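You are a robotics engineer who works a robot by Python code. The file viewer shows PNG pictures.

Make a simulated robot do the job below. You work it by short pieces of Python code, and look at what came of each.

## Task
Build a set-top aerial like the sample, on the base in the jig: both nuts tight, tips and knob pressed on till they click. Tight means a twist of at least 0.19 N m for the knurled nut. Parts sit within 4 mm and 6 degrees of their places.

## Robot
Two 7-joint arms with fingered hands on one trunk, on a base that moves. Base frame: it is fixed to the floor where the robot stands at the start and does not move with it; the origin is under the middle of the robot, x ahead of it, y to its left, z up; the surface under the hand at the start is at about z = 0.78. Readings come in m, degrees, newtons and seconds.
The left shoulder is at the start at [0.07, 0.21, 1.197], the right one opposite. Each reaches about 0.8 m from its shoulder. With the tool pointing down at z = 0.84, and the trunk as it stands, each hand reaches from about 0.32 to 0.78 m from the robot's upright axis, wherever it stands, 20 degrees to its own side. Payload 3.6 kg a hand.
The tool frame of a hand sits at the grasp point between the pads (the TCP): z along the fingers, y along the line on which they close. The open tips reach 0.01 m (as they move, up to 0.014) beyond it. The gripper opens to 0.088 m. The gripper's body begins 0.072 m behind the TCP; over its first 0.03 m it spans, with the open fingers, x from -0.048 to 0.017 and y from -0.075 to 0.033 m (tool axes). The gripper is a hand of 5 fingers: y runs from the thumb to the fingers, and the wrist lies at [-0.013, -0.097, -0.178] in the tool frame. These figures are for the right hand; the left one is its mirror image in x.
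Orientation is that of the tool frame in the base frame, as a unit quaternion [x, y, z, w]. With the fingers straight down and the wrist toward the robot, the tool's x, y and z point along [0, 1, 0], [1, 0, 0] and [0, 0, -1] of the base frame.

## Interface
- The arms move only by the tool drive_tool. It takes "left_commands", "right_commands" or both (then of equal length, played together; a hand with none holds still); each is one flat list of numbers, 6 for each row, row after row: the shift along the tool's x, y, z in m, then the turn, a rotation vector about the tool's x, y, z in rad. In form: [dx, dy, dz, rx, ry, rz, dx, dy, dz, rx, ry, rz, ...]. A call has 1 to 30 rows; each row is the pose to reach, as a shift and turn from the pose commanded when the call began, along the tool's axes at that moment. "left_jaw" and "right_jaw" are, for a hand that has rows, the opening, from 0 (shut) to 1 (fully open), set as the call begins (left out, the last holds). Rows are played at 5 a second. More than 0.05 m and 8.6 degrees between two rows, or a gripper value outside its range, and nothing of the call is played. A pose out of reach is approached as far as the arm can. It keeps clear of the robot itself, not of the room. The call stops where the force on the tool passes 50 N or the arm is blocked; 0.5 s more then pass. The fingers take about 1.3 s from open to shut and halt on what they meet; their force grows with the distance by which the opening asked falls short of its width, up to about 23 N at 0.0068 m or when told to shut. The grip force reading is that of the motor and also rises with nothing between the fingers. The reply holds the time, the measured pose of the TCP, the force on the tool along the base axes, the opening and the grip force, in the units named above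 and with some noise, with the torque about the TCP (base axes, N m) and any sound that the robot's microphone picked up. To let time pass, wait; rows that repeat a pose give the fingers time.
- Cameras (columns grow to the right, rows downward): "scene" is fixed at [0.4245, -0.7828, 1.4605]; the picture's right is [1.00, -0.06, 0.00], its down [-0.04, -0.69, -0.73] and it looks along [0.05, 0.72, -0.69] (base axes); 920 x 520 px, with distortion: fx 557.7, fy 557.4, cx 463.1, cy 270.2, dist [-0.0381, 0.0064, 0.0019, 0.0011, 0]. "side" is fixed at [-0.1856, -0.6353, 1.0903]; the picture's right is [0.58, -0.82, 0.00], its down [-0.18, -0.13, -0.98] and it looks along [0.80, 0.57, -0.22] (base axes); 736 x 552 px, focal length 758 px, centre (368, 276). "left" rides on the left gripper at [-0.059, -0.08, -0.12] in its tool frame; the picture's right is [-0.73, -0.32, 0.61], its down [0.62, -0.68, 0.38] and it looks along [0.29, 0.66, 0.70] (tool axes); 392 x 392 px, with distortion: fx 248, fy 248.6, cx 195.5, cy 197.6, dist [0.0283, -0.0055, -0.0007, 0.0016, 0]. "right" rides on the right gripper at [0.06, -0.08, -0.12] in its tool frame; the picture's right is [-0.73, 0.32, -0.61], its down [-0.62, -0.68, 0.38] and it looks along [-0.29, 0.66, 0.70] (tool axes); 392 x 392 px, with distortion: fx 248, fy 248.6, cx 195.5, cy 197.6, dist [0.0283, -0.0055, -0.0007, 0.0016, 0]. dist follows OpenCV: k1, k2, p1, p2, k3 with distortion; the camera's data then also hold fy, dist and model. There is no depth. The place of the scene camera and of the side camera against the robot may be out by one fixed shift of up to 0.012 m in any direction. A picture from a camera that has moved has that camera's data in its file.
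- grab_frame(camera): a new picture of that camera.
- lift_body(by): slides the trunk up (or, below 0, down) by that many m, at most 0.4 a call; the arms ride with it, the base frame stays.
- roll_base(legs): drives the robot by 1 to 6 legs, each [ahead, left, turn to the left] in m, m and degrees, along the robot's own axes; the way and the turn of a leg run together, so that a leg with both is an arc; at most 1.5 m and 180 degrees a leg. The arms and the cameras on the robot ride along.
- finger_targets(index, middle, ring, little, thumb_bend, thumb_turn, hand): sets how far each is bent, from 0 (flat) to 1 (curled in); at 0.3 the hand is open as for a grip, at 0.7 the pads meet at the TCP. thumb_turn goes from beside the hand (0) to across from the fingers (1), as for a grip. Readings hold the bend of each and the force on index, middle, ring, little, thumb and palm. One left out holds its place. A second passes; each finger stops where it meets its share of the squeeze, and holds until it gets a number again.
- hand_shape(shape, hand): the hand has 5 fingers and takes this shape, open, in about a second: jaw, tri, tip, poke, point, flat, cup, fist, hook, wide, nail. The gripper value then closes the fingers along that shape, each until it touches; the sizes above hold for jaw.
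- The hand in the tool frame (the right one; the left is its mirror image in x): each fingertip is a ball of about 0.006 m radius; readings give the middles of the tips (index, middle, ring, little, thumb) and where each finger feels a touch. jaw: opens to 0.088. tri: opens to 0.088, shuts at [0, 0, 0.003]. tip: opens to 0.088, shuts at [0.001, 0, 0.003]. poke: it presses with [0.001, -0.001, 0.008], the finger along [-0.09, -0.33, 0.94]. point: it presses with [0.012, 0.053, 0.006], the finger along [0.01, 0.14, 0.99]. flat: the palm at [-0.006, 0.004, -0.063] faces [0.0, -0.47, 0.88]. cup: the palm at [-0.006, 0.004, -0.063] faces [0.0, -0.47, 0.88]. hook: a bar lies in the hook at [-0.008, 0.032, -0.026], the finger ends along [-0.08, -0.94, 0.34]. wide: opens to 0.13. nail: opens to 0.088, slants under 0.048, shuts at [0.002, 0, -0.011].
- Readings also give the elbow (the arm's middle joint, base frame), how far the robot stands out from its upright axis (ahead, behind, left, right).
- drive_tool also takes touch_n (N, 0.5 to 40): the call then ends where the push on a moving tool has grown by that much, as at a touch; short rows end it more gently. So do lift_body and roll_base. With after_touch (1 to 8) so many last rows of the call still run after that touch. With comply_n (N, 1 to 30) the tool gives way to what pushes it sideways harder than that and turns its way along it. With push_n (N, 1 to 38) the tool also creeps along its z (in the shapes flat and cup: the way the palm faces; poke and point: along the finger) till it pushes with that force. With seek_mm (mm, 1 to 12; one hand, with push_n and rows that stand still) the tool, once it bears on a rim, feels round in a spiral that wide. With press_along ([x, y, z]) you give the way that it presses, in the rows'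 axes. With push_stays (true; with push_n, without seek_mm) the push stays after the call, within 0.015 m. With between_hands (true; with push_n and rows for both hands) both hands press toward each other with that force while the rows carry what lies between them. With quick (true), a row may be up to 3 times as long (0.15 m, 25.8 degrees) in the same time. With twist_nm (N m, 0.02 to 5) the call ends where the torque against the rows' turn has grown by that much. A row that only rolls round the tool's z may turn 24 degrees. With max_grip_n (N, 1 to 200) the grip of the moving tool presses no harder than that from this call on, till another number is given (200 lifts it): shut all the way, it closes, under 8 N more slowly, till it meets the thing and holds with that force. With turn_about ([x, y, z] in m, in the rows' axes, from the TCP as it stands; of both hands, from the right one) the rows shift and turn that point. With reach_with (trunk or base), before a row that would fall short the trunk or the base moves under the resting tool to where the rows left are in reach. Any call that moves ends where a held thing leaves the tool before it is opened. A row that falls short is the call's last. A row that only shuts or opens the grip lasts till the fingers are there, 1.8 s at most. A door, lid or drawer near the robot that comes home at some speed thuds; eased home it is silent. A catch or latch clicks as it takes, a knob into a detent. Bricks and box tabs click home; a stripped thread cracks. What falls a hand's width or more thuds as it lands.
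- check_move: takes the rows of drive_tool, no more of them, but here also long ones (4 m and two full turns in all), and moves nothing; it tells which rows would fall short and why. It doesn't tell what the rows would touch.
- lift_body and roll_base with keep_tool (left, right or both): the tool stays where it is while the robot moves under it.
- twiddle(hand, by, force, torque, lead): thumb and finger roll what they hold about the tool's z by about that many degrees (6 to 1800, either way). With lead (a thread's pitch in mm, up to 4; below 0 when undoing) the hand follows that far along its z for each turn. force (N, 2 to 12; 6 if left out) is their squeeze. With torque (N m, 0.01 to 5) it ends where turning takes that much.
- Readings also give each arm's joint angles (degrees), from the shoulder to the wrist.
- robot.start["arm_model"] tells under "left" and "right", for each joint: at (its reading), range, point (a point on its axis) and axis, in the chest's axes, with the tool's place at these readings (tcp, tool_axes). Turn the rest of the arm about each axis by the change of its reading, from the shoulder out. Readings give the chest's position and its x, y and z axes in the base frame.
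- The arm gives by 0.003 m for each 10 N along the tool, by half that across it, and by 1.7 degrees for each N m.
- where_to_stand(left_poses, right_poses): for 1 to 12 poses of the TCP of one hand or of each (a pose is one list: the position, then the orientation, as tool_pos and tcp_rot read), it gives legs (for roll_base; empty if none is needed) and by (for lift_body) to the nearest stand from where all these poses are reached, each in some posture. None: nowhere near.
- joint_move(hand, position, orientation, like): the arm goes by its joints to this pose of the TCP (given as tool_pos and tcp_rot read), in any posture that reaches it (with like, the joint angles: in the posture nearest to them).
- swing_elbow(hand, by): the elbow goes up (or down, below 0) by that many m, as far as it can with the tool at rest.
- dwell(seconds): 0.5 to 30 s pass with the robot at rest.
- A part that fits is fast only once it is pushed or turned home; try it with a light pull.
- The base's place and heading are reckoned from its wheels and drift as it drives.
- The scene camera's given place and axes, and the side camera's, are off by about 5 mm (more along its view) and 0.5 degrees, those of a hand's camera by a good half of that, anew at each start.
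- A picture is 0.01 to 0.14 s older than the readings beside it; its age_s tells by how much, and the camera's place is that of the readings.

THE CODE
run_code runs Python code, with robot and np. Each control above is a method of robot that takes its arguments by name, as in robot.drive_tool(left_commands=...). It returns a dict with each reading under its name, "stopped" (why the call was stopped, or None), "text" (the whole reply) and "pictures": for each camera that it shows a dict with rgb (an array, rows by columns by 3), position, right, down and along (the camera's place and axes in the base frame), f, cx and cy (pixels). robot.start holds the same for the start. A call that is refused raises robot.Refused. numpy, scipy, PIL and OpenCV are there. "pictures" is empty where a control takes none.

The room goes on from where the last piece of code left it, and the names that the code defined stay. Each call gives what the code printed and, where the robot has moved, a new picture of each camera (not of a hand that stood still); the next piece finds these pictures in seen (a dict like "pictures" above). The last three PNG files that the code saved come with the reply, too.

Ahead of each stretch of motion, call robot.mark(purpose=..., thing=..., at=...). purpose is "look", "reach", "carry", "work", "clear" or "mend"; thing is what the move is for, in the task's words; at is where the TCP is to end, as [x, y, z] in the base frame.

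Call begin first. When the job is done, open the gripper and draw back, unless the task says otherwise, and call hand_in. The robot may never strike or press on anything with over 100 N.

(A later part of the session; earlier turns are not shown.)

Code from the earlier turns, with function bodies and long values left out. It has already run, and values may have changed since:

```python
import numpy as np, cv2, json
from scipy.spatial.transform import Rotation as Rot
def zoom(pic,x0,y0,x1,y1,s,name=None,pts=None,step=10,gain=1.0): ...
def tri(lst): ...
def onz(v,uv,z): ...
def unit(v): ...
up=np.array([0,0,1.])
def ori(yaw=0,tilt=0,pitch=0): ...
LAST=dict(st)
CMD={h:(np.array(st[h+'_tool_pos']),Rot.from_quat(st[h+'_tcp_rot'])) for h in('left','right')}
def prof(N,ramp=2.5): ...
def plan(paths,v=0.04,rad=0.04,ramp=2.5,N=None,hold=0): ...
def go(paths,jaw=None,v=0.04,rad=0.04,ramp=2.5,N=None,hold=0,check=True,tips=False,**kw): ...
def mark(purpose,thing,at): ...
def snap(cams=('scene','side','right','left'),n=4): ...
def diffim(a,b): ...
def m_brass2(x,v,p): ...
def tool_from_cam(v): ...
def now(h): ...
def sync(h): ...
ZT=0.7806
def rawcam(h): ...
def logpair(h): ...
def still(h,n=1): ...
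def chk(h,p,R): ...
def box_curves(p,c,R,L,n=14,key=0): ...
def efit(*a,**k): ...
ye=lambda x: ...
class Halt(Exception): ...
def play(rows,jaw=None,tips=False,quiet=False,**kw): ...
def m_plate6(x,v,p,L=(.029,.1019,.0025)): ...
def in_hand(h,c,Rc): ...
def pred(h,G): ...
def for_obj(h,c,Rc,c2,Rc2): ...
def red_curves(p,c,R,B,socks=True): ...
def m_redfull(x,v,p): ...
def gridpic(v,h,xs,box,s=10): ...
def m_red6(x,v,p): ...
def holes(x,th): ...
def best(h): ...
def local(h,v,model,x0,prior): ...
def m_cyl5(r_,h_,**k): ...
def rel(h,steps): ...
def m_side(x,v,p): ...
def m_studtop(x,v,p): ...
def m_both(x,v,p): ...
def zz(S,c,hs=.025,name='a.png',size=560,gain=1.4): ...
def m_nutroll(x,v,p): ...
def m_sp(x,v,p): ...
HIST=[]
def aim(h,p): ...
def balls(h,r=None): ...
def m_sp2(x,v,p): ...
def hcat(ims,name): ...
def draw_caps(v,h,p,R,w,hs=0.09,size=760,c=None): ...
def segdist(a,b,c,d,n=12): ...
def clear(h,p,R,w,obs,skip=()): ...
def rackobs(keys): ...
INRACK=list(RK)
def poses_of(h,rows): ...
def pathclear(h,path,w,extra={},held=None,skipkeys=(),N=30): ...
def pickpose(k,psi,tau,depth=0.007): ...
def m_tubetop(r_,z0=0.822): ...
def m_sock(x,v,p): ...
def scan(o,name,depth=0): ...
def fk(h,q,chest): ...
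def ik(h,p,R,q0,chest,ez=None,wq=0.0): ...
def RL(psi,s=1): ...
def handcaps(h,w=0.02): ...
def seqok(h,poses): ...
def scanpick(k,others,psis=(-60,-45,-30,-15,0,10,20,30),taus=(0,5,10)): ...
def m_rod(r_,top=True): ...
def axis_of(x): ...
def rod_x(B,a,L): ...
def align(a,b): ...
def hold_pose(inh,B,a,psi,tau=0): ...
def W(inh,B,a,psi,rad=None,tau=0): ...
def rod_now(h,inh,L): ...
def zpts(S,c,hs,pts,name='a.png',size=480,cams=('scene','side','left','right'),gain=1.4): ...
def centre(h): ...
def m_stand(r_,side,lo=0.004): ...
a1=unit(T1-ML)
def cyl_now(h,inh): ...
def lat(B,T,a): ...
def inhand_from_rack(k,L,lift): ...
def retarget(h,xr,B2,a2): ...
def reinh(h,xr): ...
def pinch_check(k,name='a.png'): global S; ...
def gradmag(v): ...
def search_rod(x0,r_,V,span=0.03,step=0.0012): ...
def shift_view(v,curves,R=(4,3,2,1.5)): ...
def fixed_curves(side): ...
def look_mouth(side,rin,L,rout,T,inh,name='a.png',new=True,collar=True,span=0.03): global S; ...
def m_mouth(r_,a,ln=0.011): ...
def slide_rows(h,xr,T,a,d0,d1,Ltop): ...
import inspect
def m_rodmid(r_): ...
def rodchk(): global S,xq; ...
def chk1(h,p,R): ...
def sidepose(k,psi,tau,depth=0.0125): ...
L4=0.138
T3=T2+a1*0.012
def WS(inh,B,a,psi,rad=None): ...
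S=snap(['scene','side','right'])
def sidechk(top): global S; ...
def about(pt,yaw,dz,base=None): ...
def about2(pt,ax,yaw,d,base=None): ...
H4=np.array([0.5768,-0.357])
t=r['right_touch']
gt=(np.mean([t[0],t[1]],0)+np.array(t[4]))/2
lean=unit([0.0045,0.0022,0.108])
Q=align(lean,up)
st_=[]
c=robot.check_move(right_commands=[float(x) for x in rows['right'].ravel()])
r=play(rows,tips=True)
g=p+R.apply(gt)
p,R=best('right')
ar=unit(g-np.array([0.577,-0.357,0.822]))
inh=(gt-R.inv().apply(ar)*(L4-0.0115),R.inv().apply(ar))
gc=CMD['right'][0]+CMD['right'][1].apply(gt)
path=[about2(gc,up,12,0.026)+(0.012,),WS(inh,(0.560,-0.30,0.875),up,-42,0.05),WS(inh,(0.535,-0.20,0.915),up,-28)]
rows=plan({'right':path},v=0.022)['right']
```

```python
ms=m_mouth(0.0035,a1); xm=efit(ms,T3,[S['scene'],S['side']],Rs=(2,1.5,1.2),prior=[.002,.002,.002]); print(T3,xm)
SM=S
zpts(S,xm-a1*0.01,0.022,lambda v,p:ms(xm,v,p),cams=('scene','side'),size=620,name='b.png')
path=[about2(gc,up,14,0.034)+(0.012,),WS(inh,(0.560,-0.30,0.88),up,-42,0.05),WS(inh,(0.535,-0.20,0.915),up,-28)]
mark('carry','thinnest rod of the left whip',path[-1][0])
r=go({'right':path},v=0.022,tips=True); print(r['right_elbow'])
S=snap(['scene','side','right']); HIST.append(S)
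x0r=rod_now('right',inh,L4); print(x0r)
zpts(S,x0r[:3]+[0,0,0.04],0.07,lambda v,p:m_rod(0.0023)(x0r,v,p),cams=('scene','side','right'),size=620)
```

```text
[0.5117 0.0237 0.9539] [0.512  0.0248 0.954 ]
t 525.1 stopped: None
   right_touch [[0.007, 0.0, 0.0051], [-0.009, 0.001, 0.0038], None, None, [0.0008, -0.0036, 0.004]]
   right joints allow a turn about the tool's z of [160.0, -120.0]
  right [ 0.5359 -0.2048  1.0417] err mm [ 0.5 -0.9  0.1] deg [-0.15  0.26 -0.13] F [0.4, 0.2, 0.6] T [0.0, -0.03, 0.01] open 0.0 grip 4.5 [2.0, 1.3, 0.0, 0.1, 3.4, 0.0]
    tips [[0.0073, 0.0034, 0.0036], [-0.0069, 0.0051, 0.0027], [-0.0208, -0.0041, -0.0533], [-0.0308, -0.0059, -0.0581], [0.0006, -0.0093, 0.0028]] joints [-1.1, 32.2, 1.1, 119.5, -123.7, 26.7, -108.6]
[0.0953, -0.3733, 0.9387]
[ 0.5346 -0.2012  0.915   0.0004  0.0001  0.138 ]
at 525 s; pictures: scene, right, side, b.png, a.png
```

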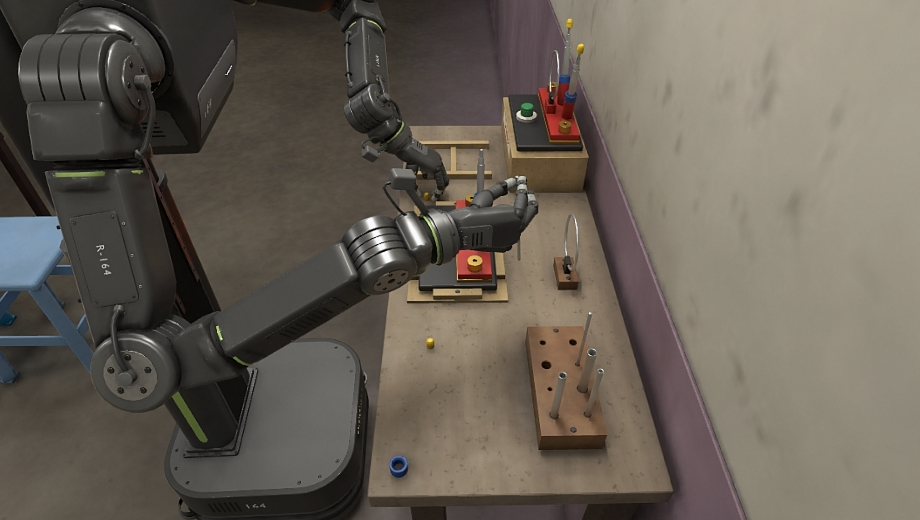

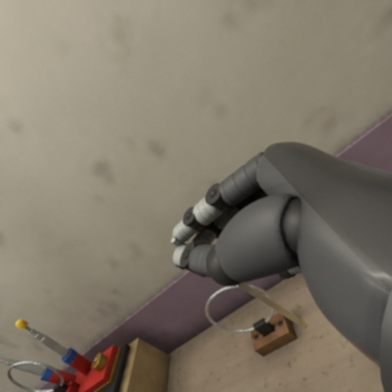

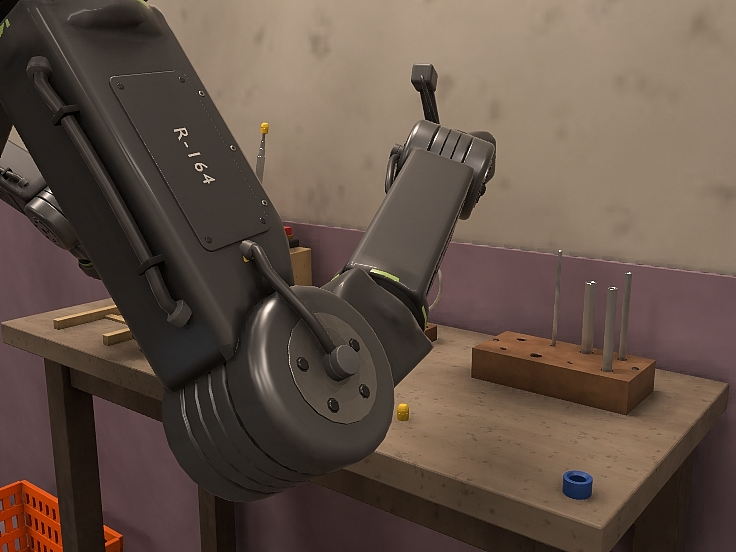

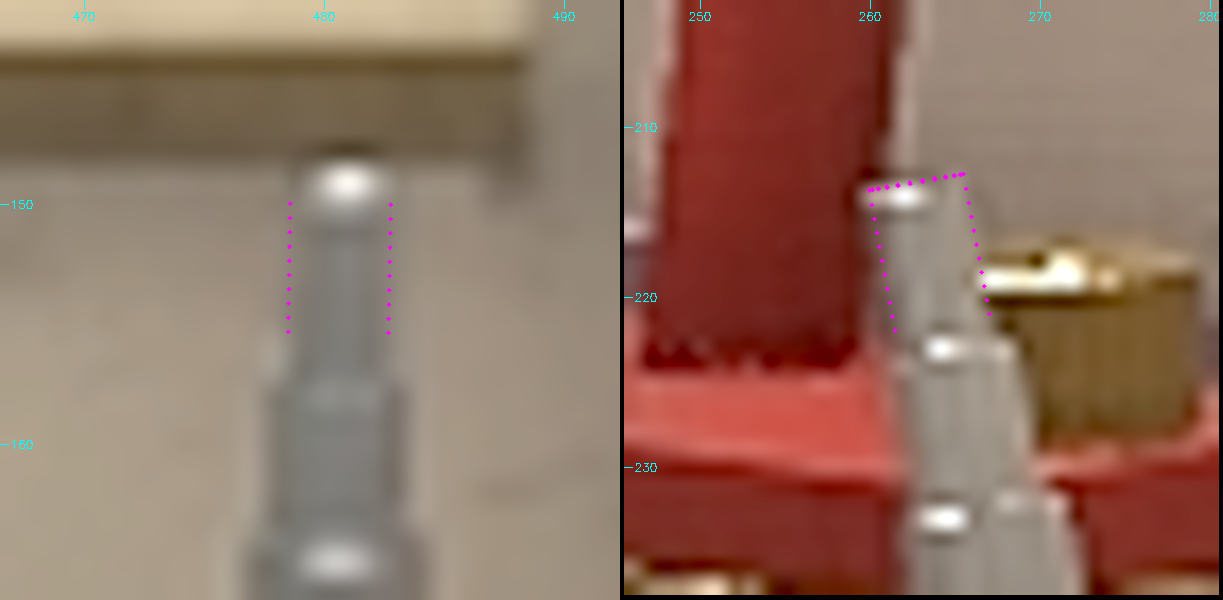

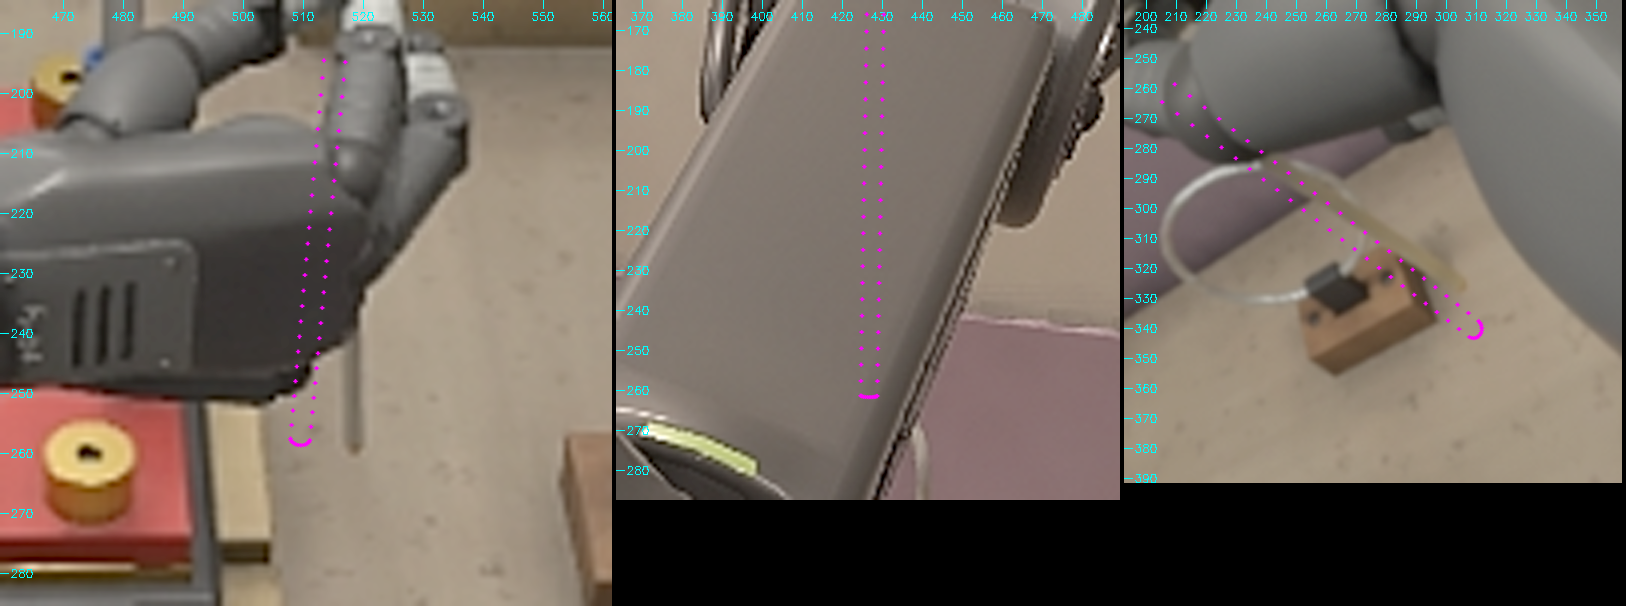

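```python
B=tri([(S['scene'],(518.5,258.5)),(S['right'],(303.5,323.5))]); print(B)
p,R=best('right'); t=LAST['right_touch']; gt=(np.mean([t[0],t[1]],0)+np.array(t[4]))/2; g=p+R.apply(gt); print(g)
zpts(S,(0.546,-0.2,0.92),0.02,None,cams=('scene','right'),size=800)
```

```text
[ 0.5474 -0.203   0.9148]
[ 0.536  -0.2004  1.0415]
at 525 s; pictures: a.png
```

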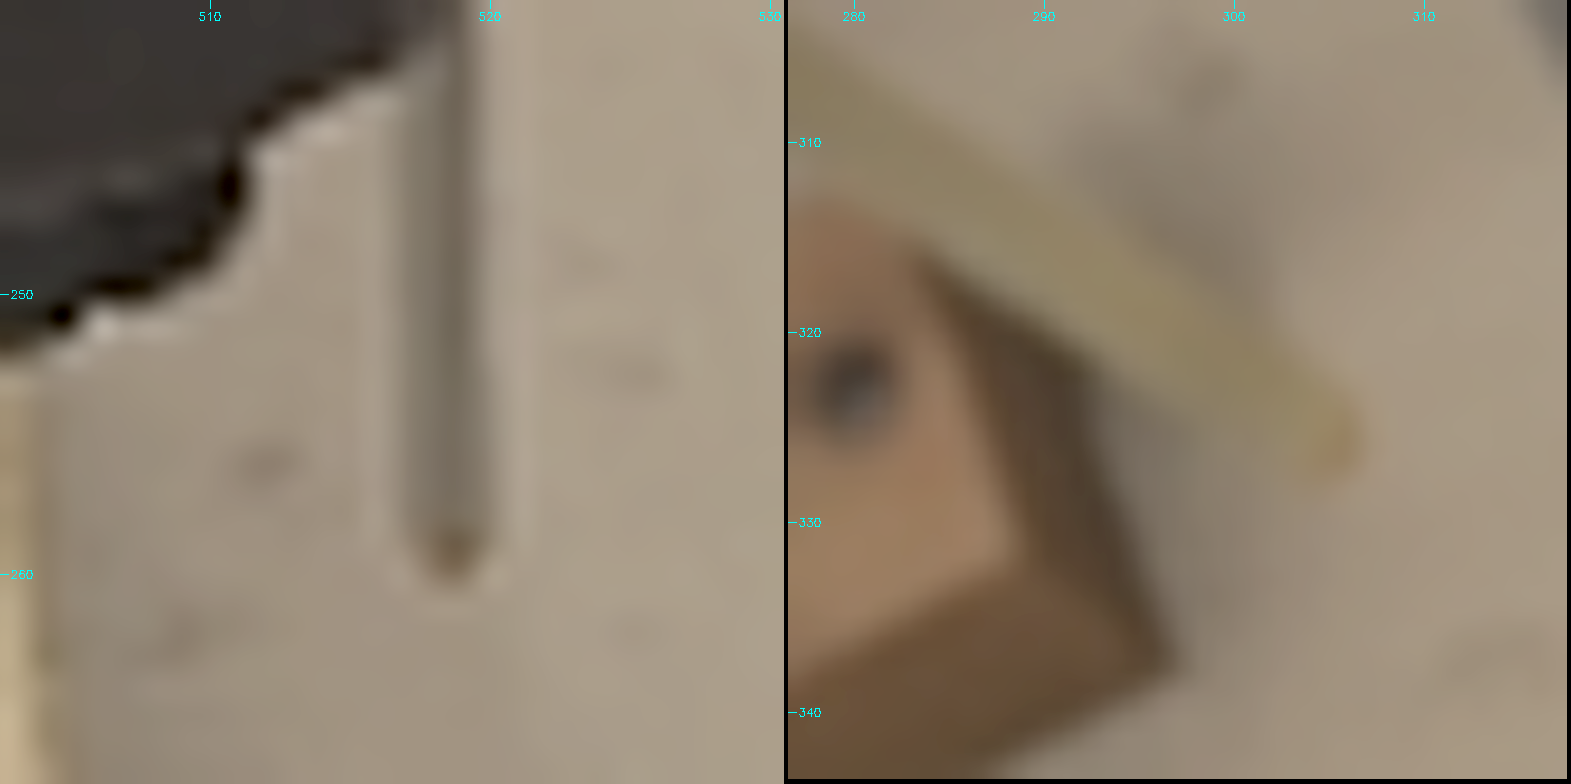

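```python
B=tri([(S['scene'],(518.6,257.7)),(S['right'],(303.3,324.6))]); ar=unit(g-B); print(B,ar,np.linalg.norm(g-B))
inh=(R.inv().apply(B-p),R.inv().apply(ar)); print(inh)
T3=np.array([0.512,0.0245,0.954])
ps2=-18
path=[WS(inh,(0.522,-0.06,0.975),unit(up+a1),-21,0.06),WS(inh,T3+a1*0.016,a1,ps2)]
print(seqok('right',[q[:2] for q in path]+[WS(inh,T3-a1*0.114,a1,ps2)]))
pathclear('right',path,0.005,held=(inh[0],inh[0]+inh[1]*L4,0.0023))
mark('carry','thinnest rod of the left whip',path[-1][0])
r=go({'right':path},v=0.025,tips=True); print(r['right_elbow'])
S=snap(['scene','side','right']); HIST.append(S)
x0r=rod_now('right',inh,L4); print(x0r)
zpts(S,T3+a1*0.01,0.025,lambda v,p:m_rod(0.0023)(x0r,v,p)+ms(T3,v,p),cams=('scene','side','right'),size=620)
```

```text
[ 0.5473 -0.2021  0.9149] [-0.0891  0.0129  0.9959] 0.12718835488511007
(array([-0.1265,  0.0111,  0.01  ]), array([ 0.9941, -0.0991, -0.0452]))
(False, 'right hand would fall short: row 2, 3 (row 2: joint 5 at its end (1 is at the shoulder); short by 0.036 m and 2.0 degrees; another posture of the arm reaches the last pose; with reach_with the robot looks for a place from which the rows are in reach)')
clear mm [(np.float64(6.5), 'held', 'rodL', 28), (np.float64(93.9), 'held', 'sockR', 11), (np.float64(102.6), 'held', 'sockL', 26), (np.float64(107.4), 'held', 'nutR', 6)]
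right hand would fall short: row 12, 13, 14 (row 12: joint 5 at its end (1 is at the shoulder); short by 0.018 m and 1.0 degrees; another posture of the arm reaches the last pose; with reach_with the robot looks for a place from which the rows are in reach)
right fingertips at the last pose, as now bent (base frame): [[0.519, 0.055, 1.102], [0.518, 0.05, 1.087], [0.49, -0.001, 1.088], [0.486, -0.007, 1.079], [0.505, 0.056, 1.095]]
Traceback (most recent call last):
  File "code190", line 9, in <module>
    r=go({'right':path},v=0.025,tips=True); print(r['right_elbow'])
  File "code14", line 60, in go
    if 'fall short' in c['text']: print(c['text']); raise Exception('falls short')
                                                    ^^^^^^^^^^^^^^^^^^^^^^^^^^^^^^
Exception: falls short
at 525 s; pictures: scene, side
```

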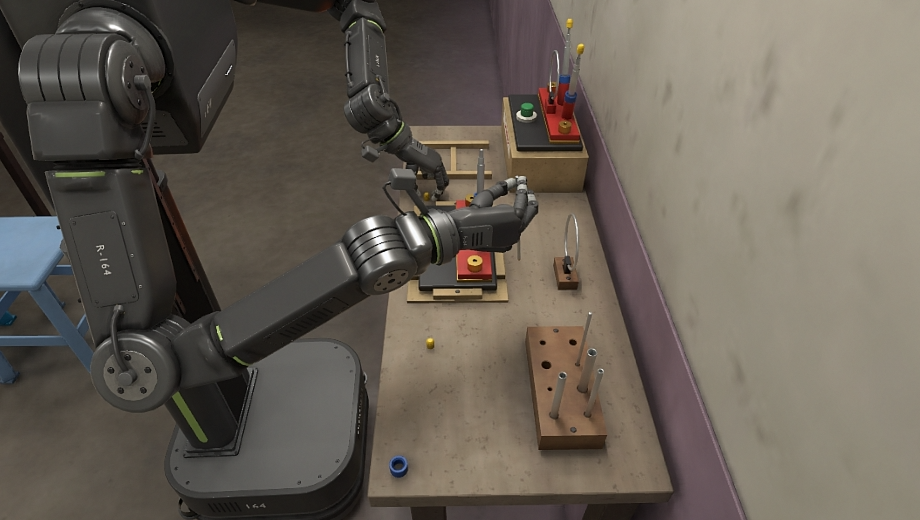

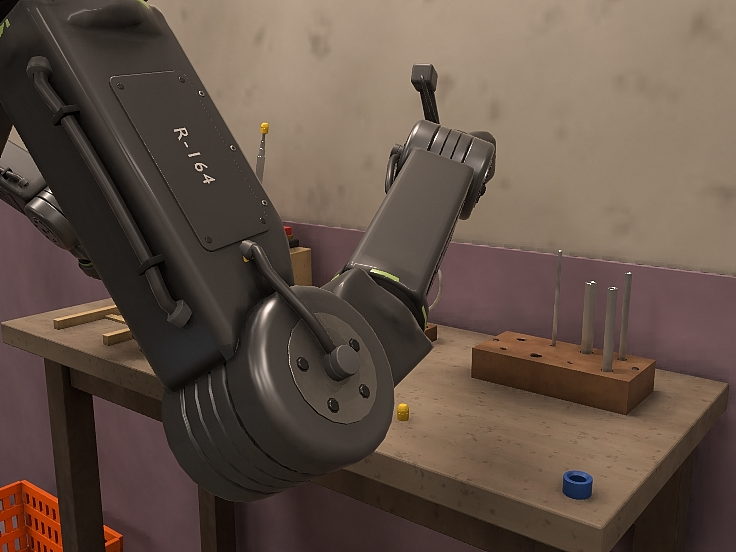

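```python
for ps2 in (-10,-5,0,5,10,20,30):
    path=[WS(inh,(0.522,-0.06,0.975),unit(up+a1),(ps2*2-28)/3,0.06),WS(inh,T3+a1*0.016,a1,ps2)]
    rows=plan({'right':path},v=0.03)['right']
    p0,R0_=CMD['right']; extra=[]
    for d in (0.0,0.03,0.06,0.09,0.114):
        pp,RR=WS(inh,T3-a1*d,a1,ps2); extra.append(np.concatenate([R0_.inv().apply(pp-p0),(R0_.inv()*RR).as_rotvec()]))
    allr=np.vstack([rows,extra])
    t=robot.check_move(right_commands=[float(x) for x in allr.ravel()])['text'].split('\n')[0]
    s=ik('right',*path[-1][:2],LAST['right_joint angles'],np.array(LAST['chest position']))
    print(ps2,len(rows),t[:150],s[0].round(0),s[2].round(2))
```

```text
-10 12 every row is in reach [  34.   21.  -39.  122. -156.   56.  -77.] [ 0.25 -0.3   0.97]
-5 12 every row is in reach [  38.   24.  -41.  120. -147.   52.  -79.] [ 0.26 -0.32  0.98]
0 12 every row is in reach [  42.   28.  -44.  117. -138.   48.  -82.] [ 0.27 -0.34  1.  ]
5 12 every row is in reach [  43.   28.  -43.  114. -127.   46.  -90.] [ 0.28 -0.34  1.01]
10 12 every row is in reach [  46.   30.  -45.  110. -116.   44.  -98.] [ 0.28 -0.34  1.02]
20 13 every row is in reach [  49.   28.  -44.  102.  -96.   48. -116.] [ 0.3  -0.34  1.03]
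30 14 every row is in reach [  55.   27.  -49.   92.  -78.   52. -131.] [ 0.31 -0.33  1.05]
at 525 s; pictures: scene, side
```

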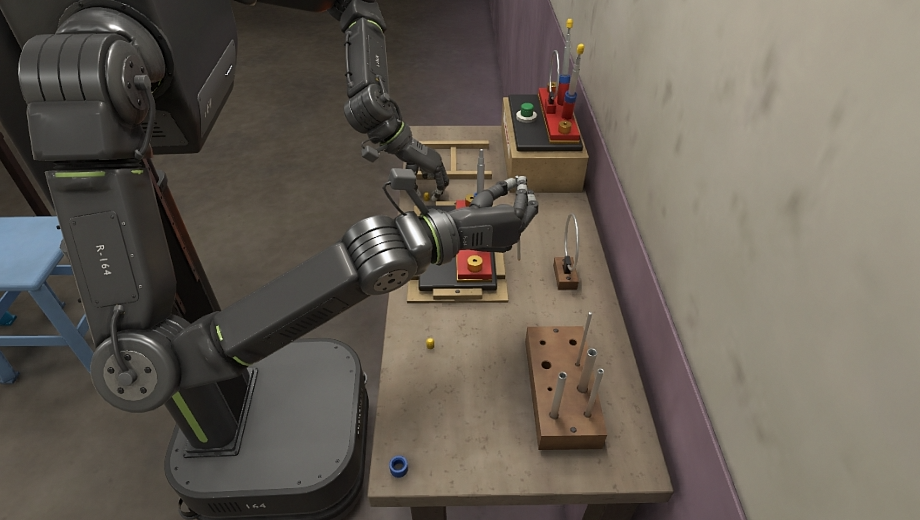

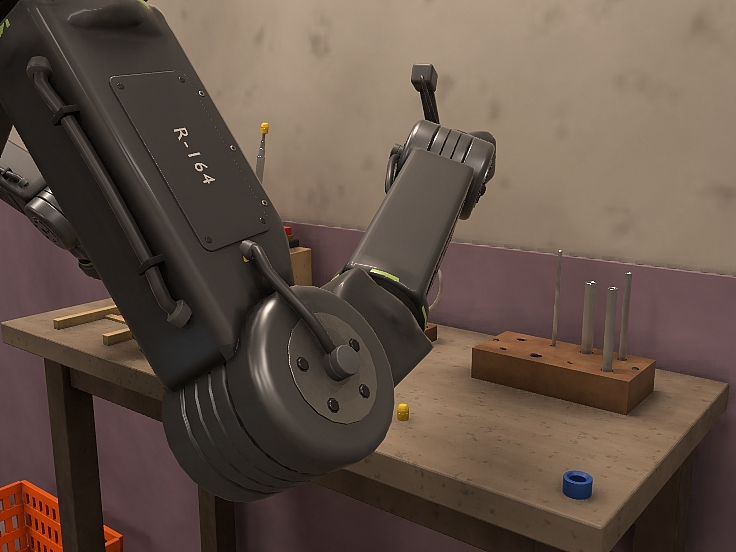

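```python
ps2=5
path=[WS(inh,(0.522,-0.06,0.975),unit(up+a1),(ps2*2-28)/3,0.06),WS(inh,T3+a1*0.016,a1,ps2)]
mark('carry','thinnest rod of the left whip',path[-1][0])
r=go({'right':path},v=0.025,tips=True); print(r['right_elbow'])
S=snap(['scene','side','right']); HIST.append(S)
x0r=rod_now('right',inh,L4); print(x0r)
zpts(S,T3+a1*0.01,0.025,lambda v,p:m_rod(0.0023)(x0r,v,p)+ms(T3,v,p),cams=('scene','side','right'),size=620)
```

```text
t 528.4 stopped: None
   right joints allow a turn about the tool's z of [130.0, -30.0]
   heard thud
  right [0.5145 0.0507 1.096 ] err mm [-0.4 -0.3  1.1] deg [-0.14 -0.04  0.28] F [-0.2, 0.9, 0.1] T [-0.01, -0.03, -0.04] open 0.0 grip 4.0 [0.0, 0.1, 0.0, 0.1, 0.1, 0.1]
    tips [[0.0071, 0.0024, 0.0031], [-0.0071, 0.0028, 0.0038], [-0.0208, -0.0041, -0.0533], [-0.0308, -0.0059, -0.0581], [-0.0003, -0.006, 0.0021]] joints [34.6, 17.8, -29.9, 114.6, -128.5, 57.8, -101.2]
[0.2608, -0.2911, 0.9669]
[0.5118 0.0275 0.9706 0.0007 0.0219 0.138 ]
at 528 s; pictures: scene, right, side, a.png
```

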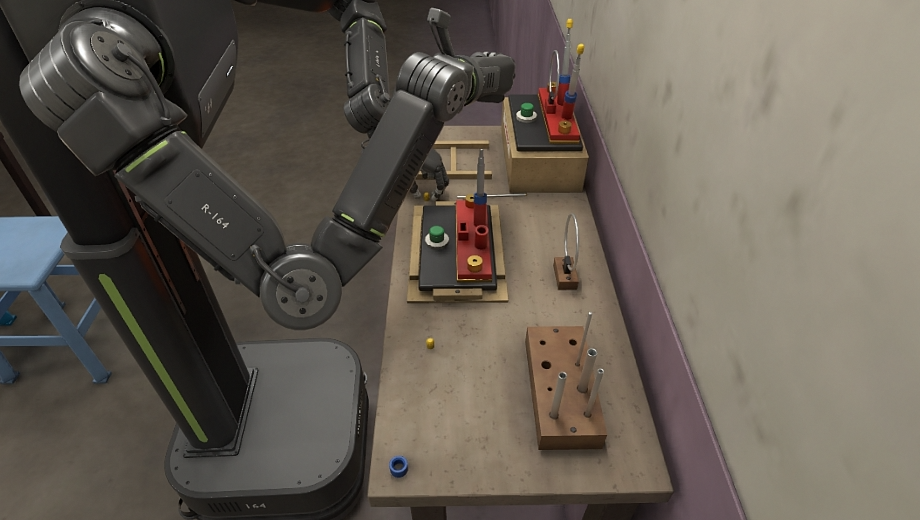

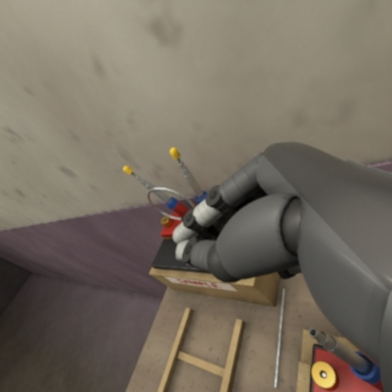

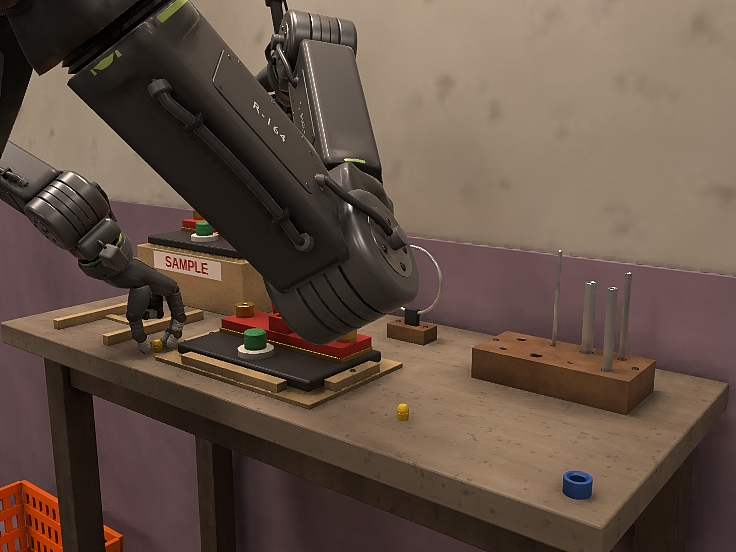

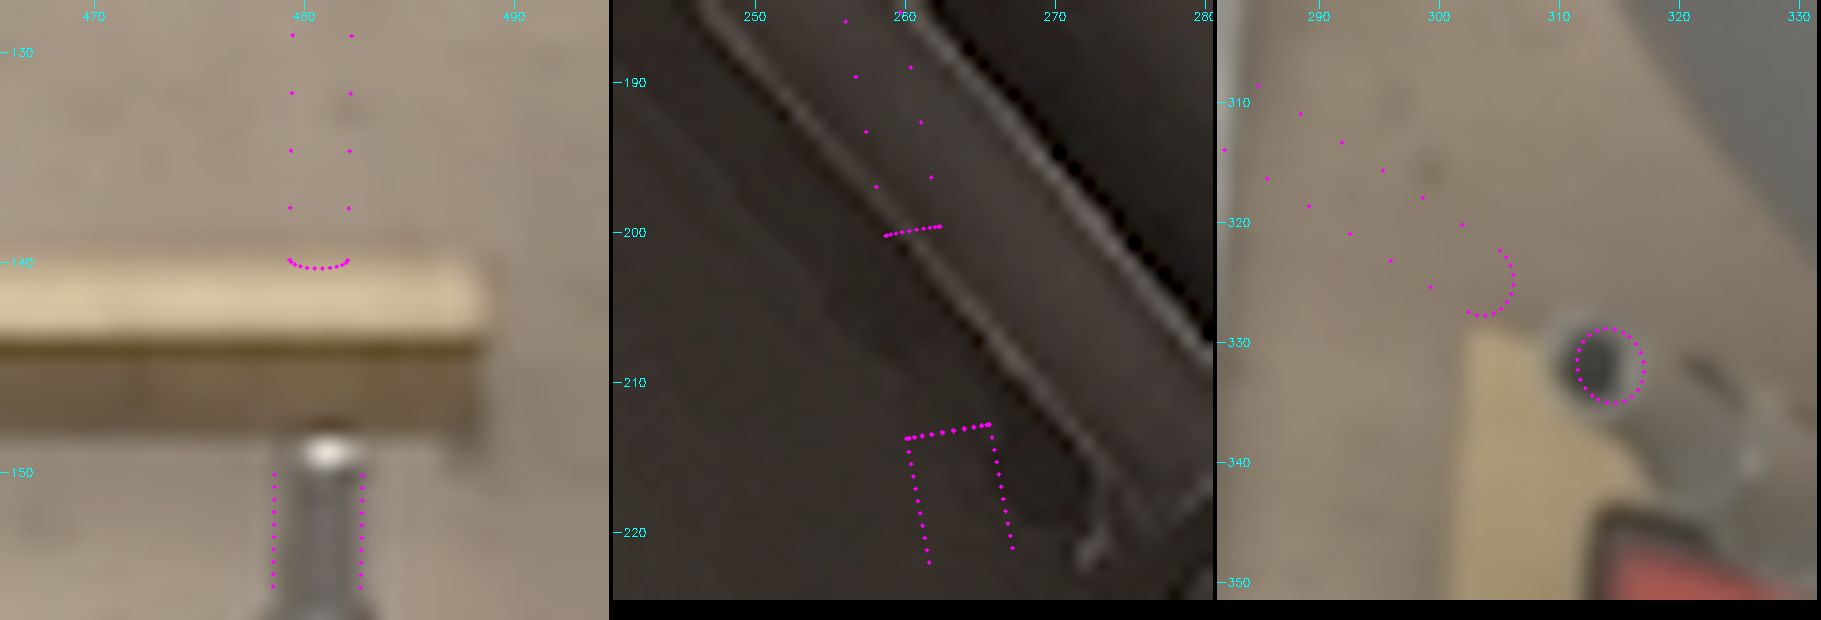

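```python
S=snap(); HIST.append(S); SF=S
hcat([zoom(S['scene'],440,170,550,215,12)],'a.png')
hcat([zoom(S['right'],255,275,305,392,8),zoom(S['left'],0,0,392,392,2)],'b.png')
hcat([zoom(S['scene'],390,80,610,240,6)],'c.png')
```

```text
at 528 s; pictures: a.png, b.png, c.png
```

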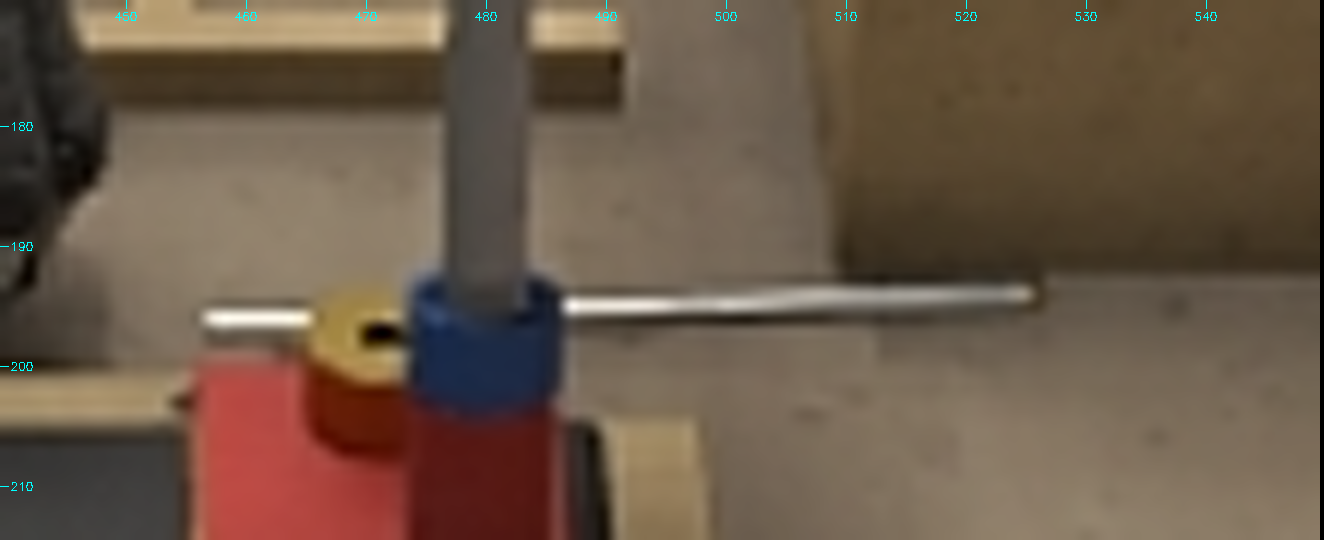

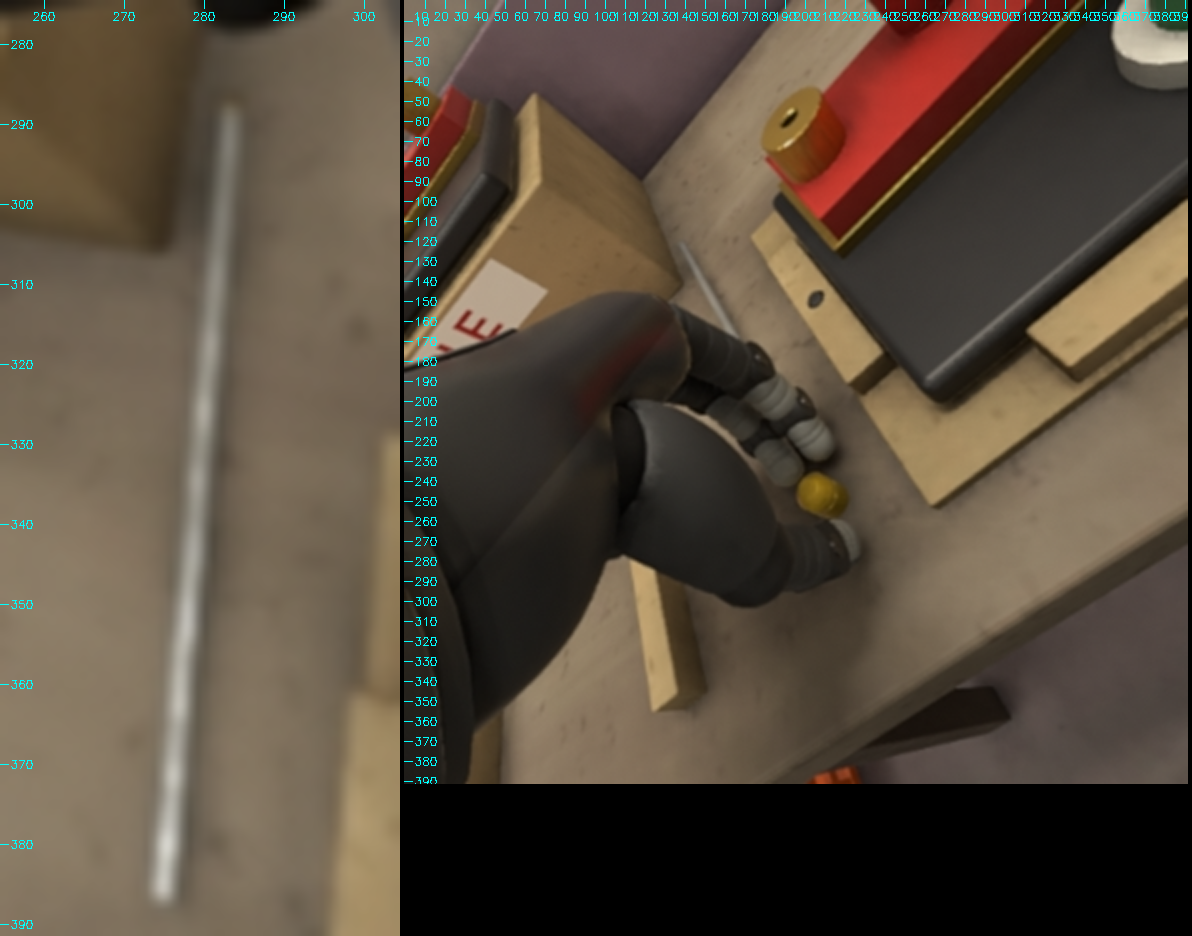

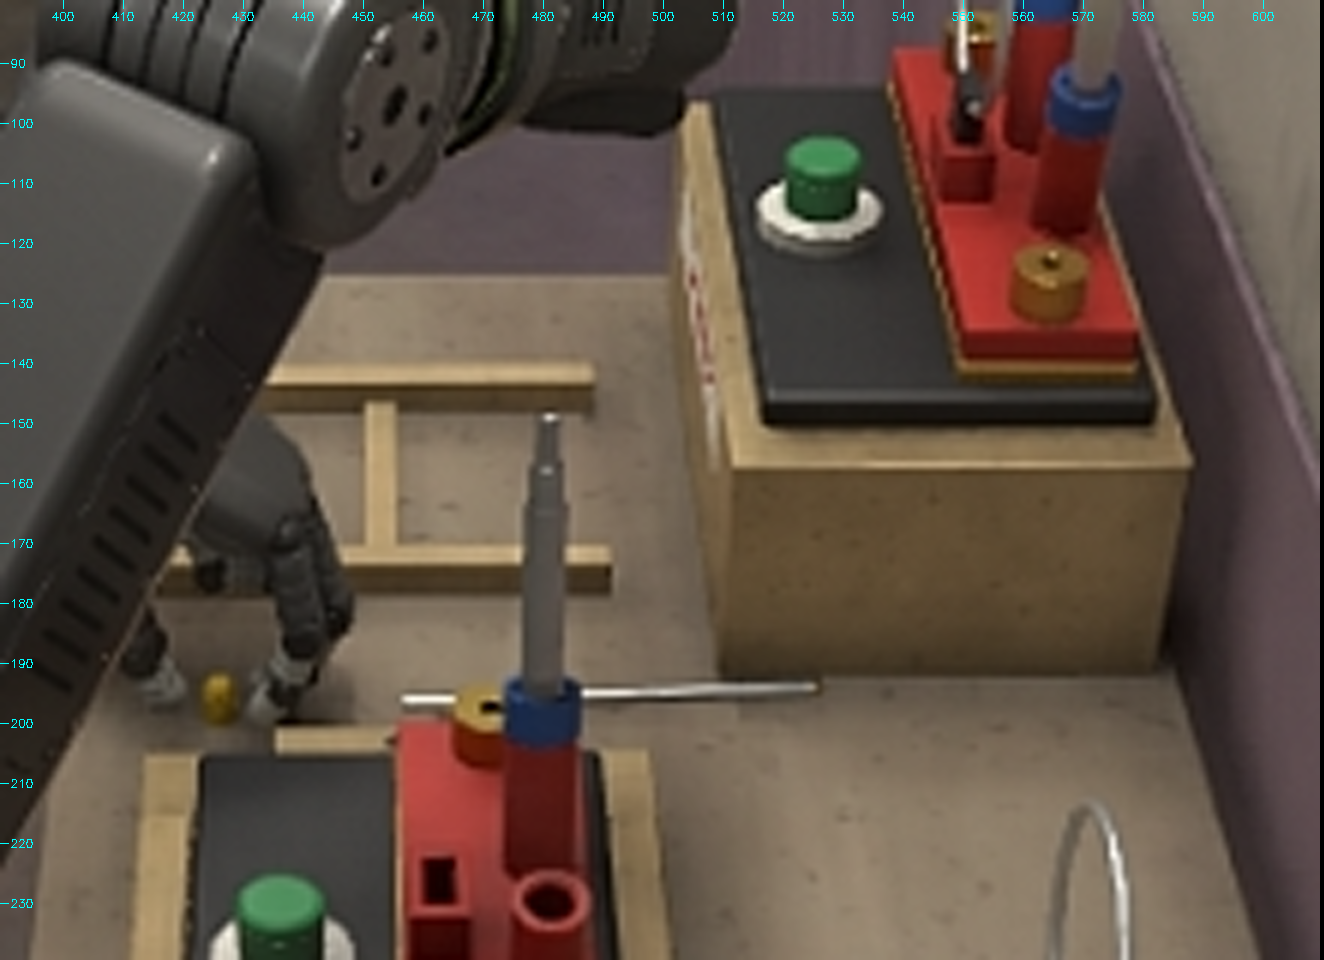

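```python
sc=S['scene']
E0=onz(sc,(456.3,196.1),ZT+0.0023); E1=onz(sc,(526.4,194.0),ZT+0.0023); print('ends',E0,E1,np.linalg.norm(E1-E0))
print('hand',onz(S['right'],(274.8,387.3),ZT+0.0023),onz(S['right'],(283.4,287.5),ZT+0.0023))
print('box corner',onz(sc,(509.5,192.2),ZT),onz(sc,(582.5,192.2),ZT), onz(S['right'],(275,306),ZT))
print('box top', [onz(sc,(511.5,157.5),z) for z in (0.85,0.86,0.87)])
print('ladder',onz(sc,(491.5,178.5),ZT),onz(sc,(491.5,173.5),ZT+0.012))
print('jig',onz(sc,(497.5,204.3),ZT+0.004),onz(sc,(435.3,200.5),ZT+0.014))
print(len(HIST),[k for k in LAST if 'bend' in k], LAST.get('right_finger bends'))
print([k for k in r])
print(r['text'][:3000])
```

```text
ends [0.4767 0.128  0.7829] [0.6186 0.1271 0.7829] 0.14192056628146593
hand [0.4766 0.1278 0.7829] [0.6167 0.1284 0.7829]
box corner [0.5857 0.1383 0.7806] [0.7348 0.1303 0.7806] [0.5853 0.1407 0.7806]
box top [array([0.5879, 0.1588, 0.85  ]), array([0.5852, 0.1433, 0.86  ]), array([0.5826, 0.1278, 0.87  ])]
ladder [0.5541 0.1886 0.7806] [0.5536 0.1895 0.7926]
jig [0.5561 0.0941 0.7846] [0.434  0.1002 0.7946]
61 ['left_bend', 'right_bend'] None
['stopped', 'text', 'time_s', 'left_tool_pos', 'left_tcp_rot', 'left_wrist_force', 'left_wrist_torque', 'left_opening', 'left_finger_force', 'left_shape', 'left_bend', 'left_finger forces', 'left_fingertips', 'left_joint angles', 'left_elbow', 'right_tool_pos', 'right_tcp_rot', 'right_wrist_force', 'right_wrist_torque', 'right_opening', 'right_finger_force', 'right_shape', 'right_bend', 'right_finger forces', 'right_fingertips', 'right_joint angles', 'right_elbow', "right joints allow a turn about the tool's z of", 'trunk travel left (down, up)', 'robot x, y, heading', 'stands out', 'chest position', 'chest axes', 'heard', 'pictures']
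time_s: 528.4
left_tool_pos: [0.4151, 0.1252, 0.7925]
left_tcp_rot: [0.737, 0.676, -0.002, 0.001]
left_wrist_force: [0.2, 0.2, -0.7]
left_wrist_torque: [-0.01, 0.01, -0.01]
left_opening: 0.0205
left_finger_force: 0.1
left_shape: tri
left_bend: [0.61, 0.61, 0.95, 0.96, 0.61, 1.0]
left_finger forces: [0.0, 0.0, 0.0, 0.0, 0.0, 0.1]
left_fingertips: [[-0.0072, 0.016, 0.0027], [0.0067, 0.0155, 0.0032], [0.0212, -0.0061, -0.0467], [0.0304, -0.0071, -0.0519], [0.0004, -0.0159, 0.0027]]
left_joint angles: [64.7, 45.8, -109.6, 122.0, 13.1, -68.8, 95.9]
left_elbow: [0.2759, 0.4116, 1.0892]
right_tool_pos: [0.5145, 0.0507, 1.096]
right_tcp_rot: [0.571, 0.551, 0.383, -0.474]
right_wrist_force: [-0.2, 0.9, 0.1]
right_wrist_torque: [-0.01, -0.03, -0.04]
right_opening: 0.0
right_finger_force: 4.0
right_shape: tri
right_bend: [0.7, 0.71, 1.0, 1.0, 0.71, 1.0]
right_finger forces: [0.0, 0.1, 0.0, 0.1, 0.1, 0.1]
right_fingertips: [[0.0071, 0.0024, 0.0031], [-0.0071, 0.0028, 0.0038], [-0.0208, -0.0041, -0.0533], [-0.0308, -0.0059, -0.0581], [-0.0003, -0.006, 0.0021]]
right_joint angles: [34.6, 17.8, -29.9, 114.6, -128.5, 57.8, -101.2]
right_elbow: [0.2608, -0.2911, 0.9669]
right joints allow a turn about the tool's z of: [130.0, -30.0]
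trunk travel left (down, up): [-0.733, 0.207]
robot x, y, heading: [-0.0004, 0.0036, -0.3]
stands out: [0.556, 0.267, 0.482, 0.359]
chest position: [0.0038, -0.0006, 1.1959]
chest axes: [[1.0, 0.0, -0.0026], [0.0, 1.0, -0.0004], [0.0026, 0.0004, 1.0]]
heard: thud
at 528 s; pictures: none, as the robot has not moved
```

```python
print('red far edge',onz(sc,(456,199.3),0.82),'base far',onz(sc,(423,205.5),0.80),onz(sc,(488.5,205),0.80))
lv=S['left']
for nm,uv,z in (('cleat near outer',(222,190),0.7946),('cleat near inner',(243,175),0.7946),('cleat far outer',(174,118),0.7946),('cleat far inner',(187,108),0.7946),('plate corner',(265,252),0.7846),('base corner',(262,194),0.80),('red corner',(208,110),0.82),('red far corner',(181,79),0.82)):
    print(nm,onz(lv,uv,z))
for psi,tau in ((10,0),(10,5),(5,0),(15,0),(0,0),(10,-5)):
    pp,RR=pickpose('1b',psi,tau,0.009)
    print(psi,tau,clear('right',pp,RR,0.022,rackobs(['2b','3b','4a'])),seqok('right',[((0.56,-0.15,1.05),ori(8,-45)),(pp+[0,0,0.05],RR),(pp,RR),(pp+[0,0,0.05],RR)])[1][:150])
```

```text
red far edge [0.4728 0.0678 0.82  ] base far [0.4099 0.0785 0.8   ] [0.5356 0.0728 0.8   ]
cleat near outer [0.4362 0.093  0.7946]
cleat near inner [0.4332 0.0771 0.7946]
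cleat far outer [0.539  0.088  0.7946]
cleat far inner [0.5338 0.0736 0.7946]
plate corner [0.3913 0.0967 0.7846]
base corner [0.4099 0.0763 0.8   ]
red corner [0.4704 0.0648 0.82  ]
red far corner [0.5258 0.0615 0.82  ]
10 0 (np.float64(0.011222669614516775), 13, '3b') every row is in reach
10 5 (np.float64(0.014942504623209573), 13, '3b') every row is in reach
5 0 (np.float64(0.010473400880248389), 13, '3b') every row is in reach
15 0 (np.float64(0.012406849817411282), 13, '3b') right hand would fall short: row 2, 3, 4 (row 2: joint 7 at its end (1 is at the shoulder); short by 0.012 m and 2.0 degrees; another posture of the a
0 0 (np.float64(0.010147427701203162), 13, '3b') every row is in reach
10 -5 (np.float64(0.007760683346121344), 13, '3b') every row is in reach
at 528 s; pictures: scene, side
```

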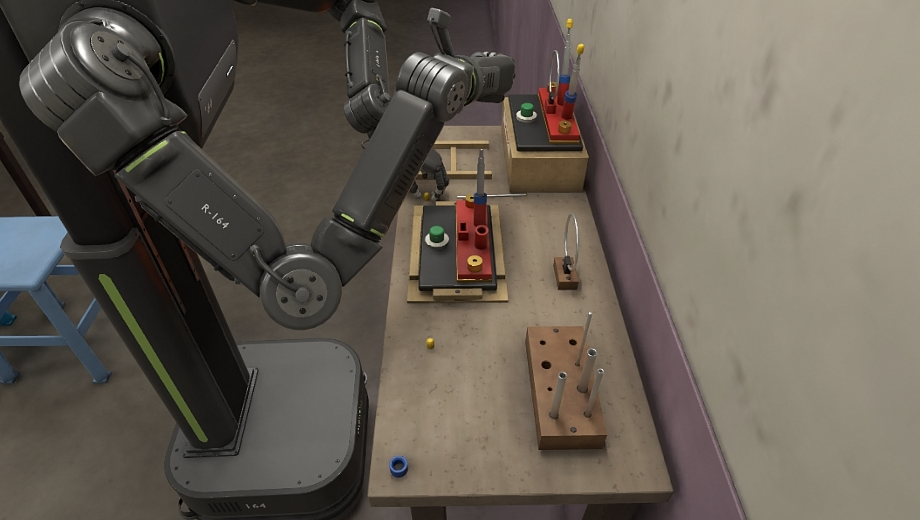

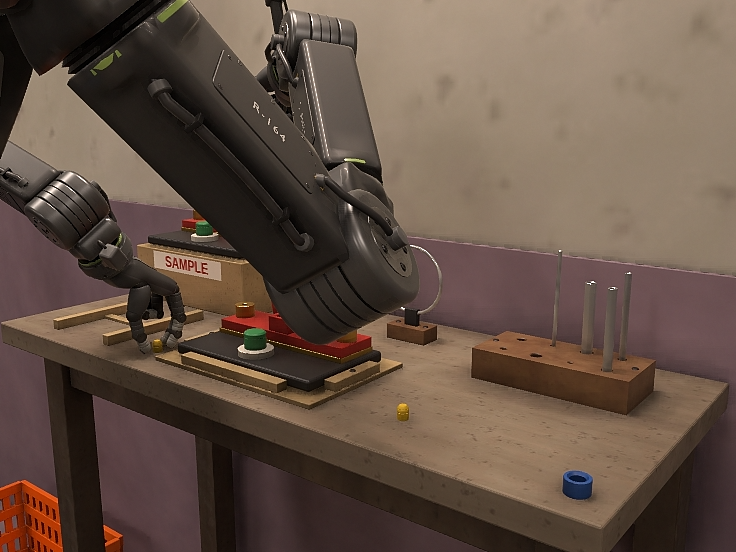

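```python
def oriL(psi,tau): return ori(psi,tau)
Rp=ori(-90); print(Rp.as_matrix().round(2))
base=[((0.42,0.13,0.83),ori(-15)),((0.50,0.14,0.85),ori(-75)),((0.52,0.129,0.775),Rp),((0.52,0.14,0.90),Rp)]
print(seqok('left',base))
# held rod: bottom toward tool +x
inhL=(np.array([0.096,0,-0.014]),np.array([-1.,0,0]))
def WL(inh,B,a,psi,rad=None): return W(inh,B,a,psi,rad,tau=90)
chest=np.array(LAST['chest position'])
for psi in (-30,-15,0,15,30,45,60):
    h1=WL(inhL,T3+a1*0.016,a1,psi); h2=WL(inhL,T3-a1*0.085,a1,psi)
    ang=np.degrees((h1[1]*Rp.inv()).magnitude())
    s=ik('left',*h1,LAST['left_joint angles'],chest)
    print(psi,'turn',round(ang),h1[0],seqok('left',base+[h1,h2])[1][:140],s[0].round(0),s[2].round(2))
```

```text
[[ 1.  0.  0.]
 [ 0. -1.  0.]
 [ 0.  0. -1.]]
(True, 'every row is in reach')
-30 turn 111 [0.5058 0.0365 1.0661] every row is in reach [  76.   43. -103.   86.   31.   51.  138.] [0.3  0.4  1.13]
-15 turn 119 [0.5092 0.0351 1.0663] every row is in reach [ 68.  50. -95.  99.  45.  33. 121.] [0.27 0.43 1.11]
0 turn 128 [0.5128 0.0347 1.0664] every row is in reach [ 39.  49. -60. 111.  61.  10.  93.] [0.22 0.42 1.03]
15 turn 137 [0.5164 0.0351 1.0663] every row is in reach [ 13.  29. -29. 119.  20. -16. 113.] [0.16 0.35 0.93]
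30 turn 147 [0.5198 0.0365 1.066 ] every row is in reach [  5.  13. -23. 125.  -3. -30. 117.] [0.12 0.27 0.9 ]
45 turn 157 [0.5227 0.0387 1.0655] every row is in reach [ 12.  18. -39. 126. -36. -51. 151.] [0.16 0.29 0.91]
60 turn 168 [0.5249 0.0415 1.0648] every row is in reach [  9.   3. -38. 124. -51. -61. 146.] [0.14 0.21 0.9 ]
at 528 s; pictures: scene, side
```

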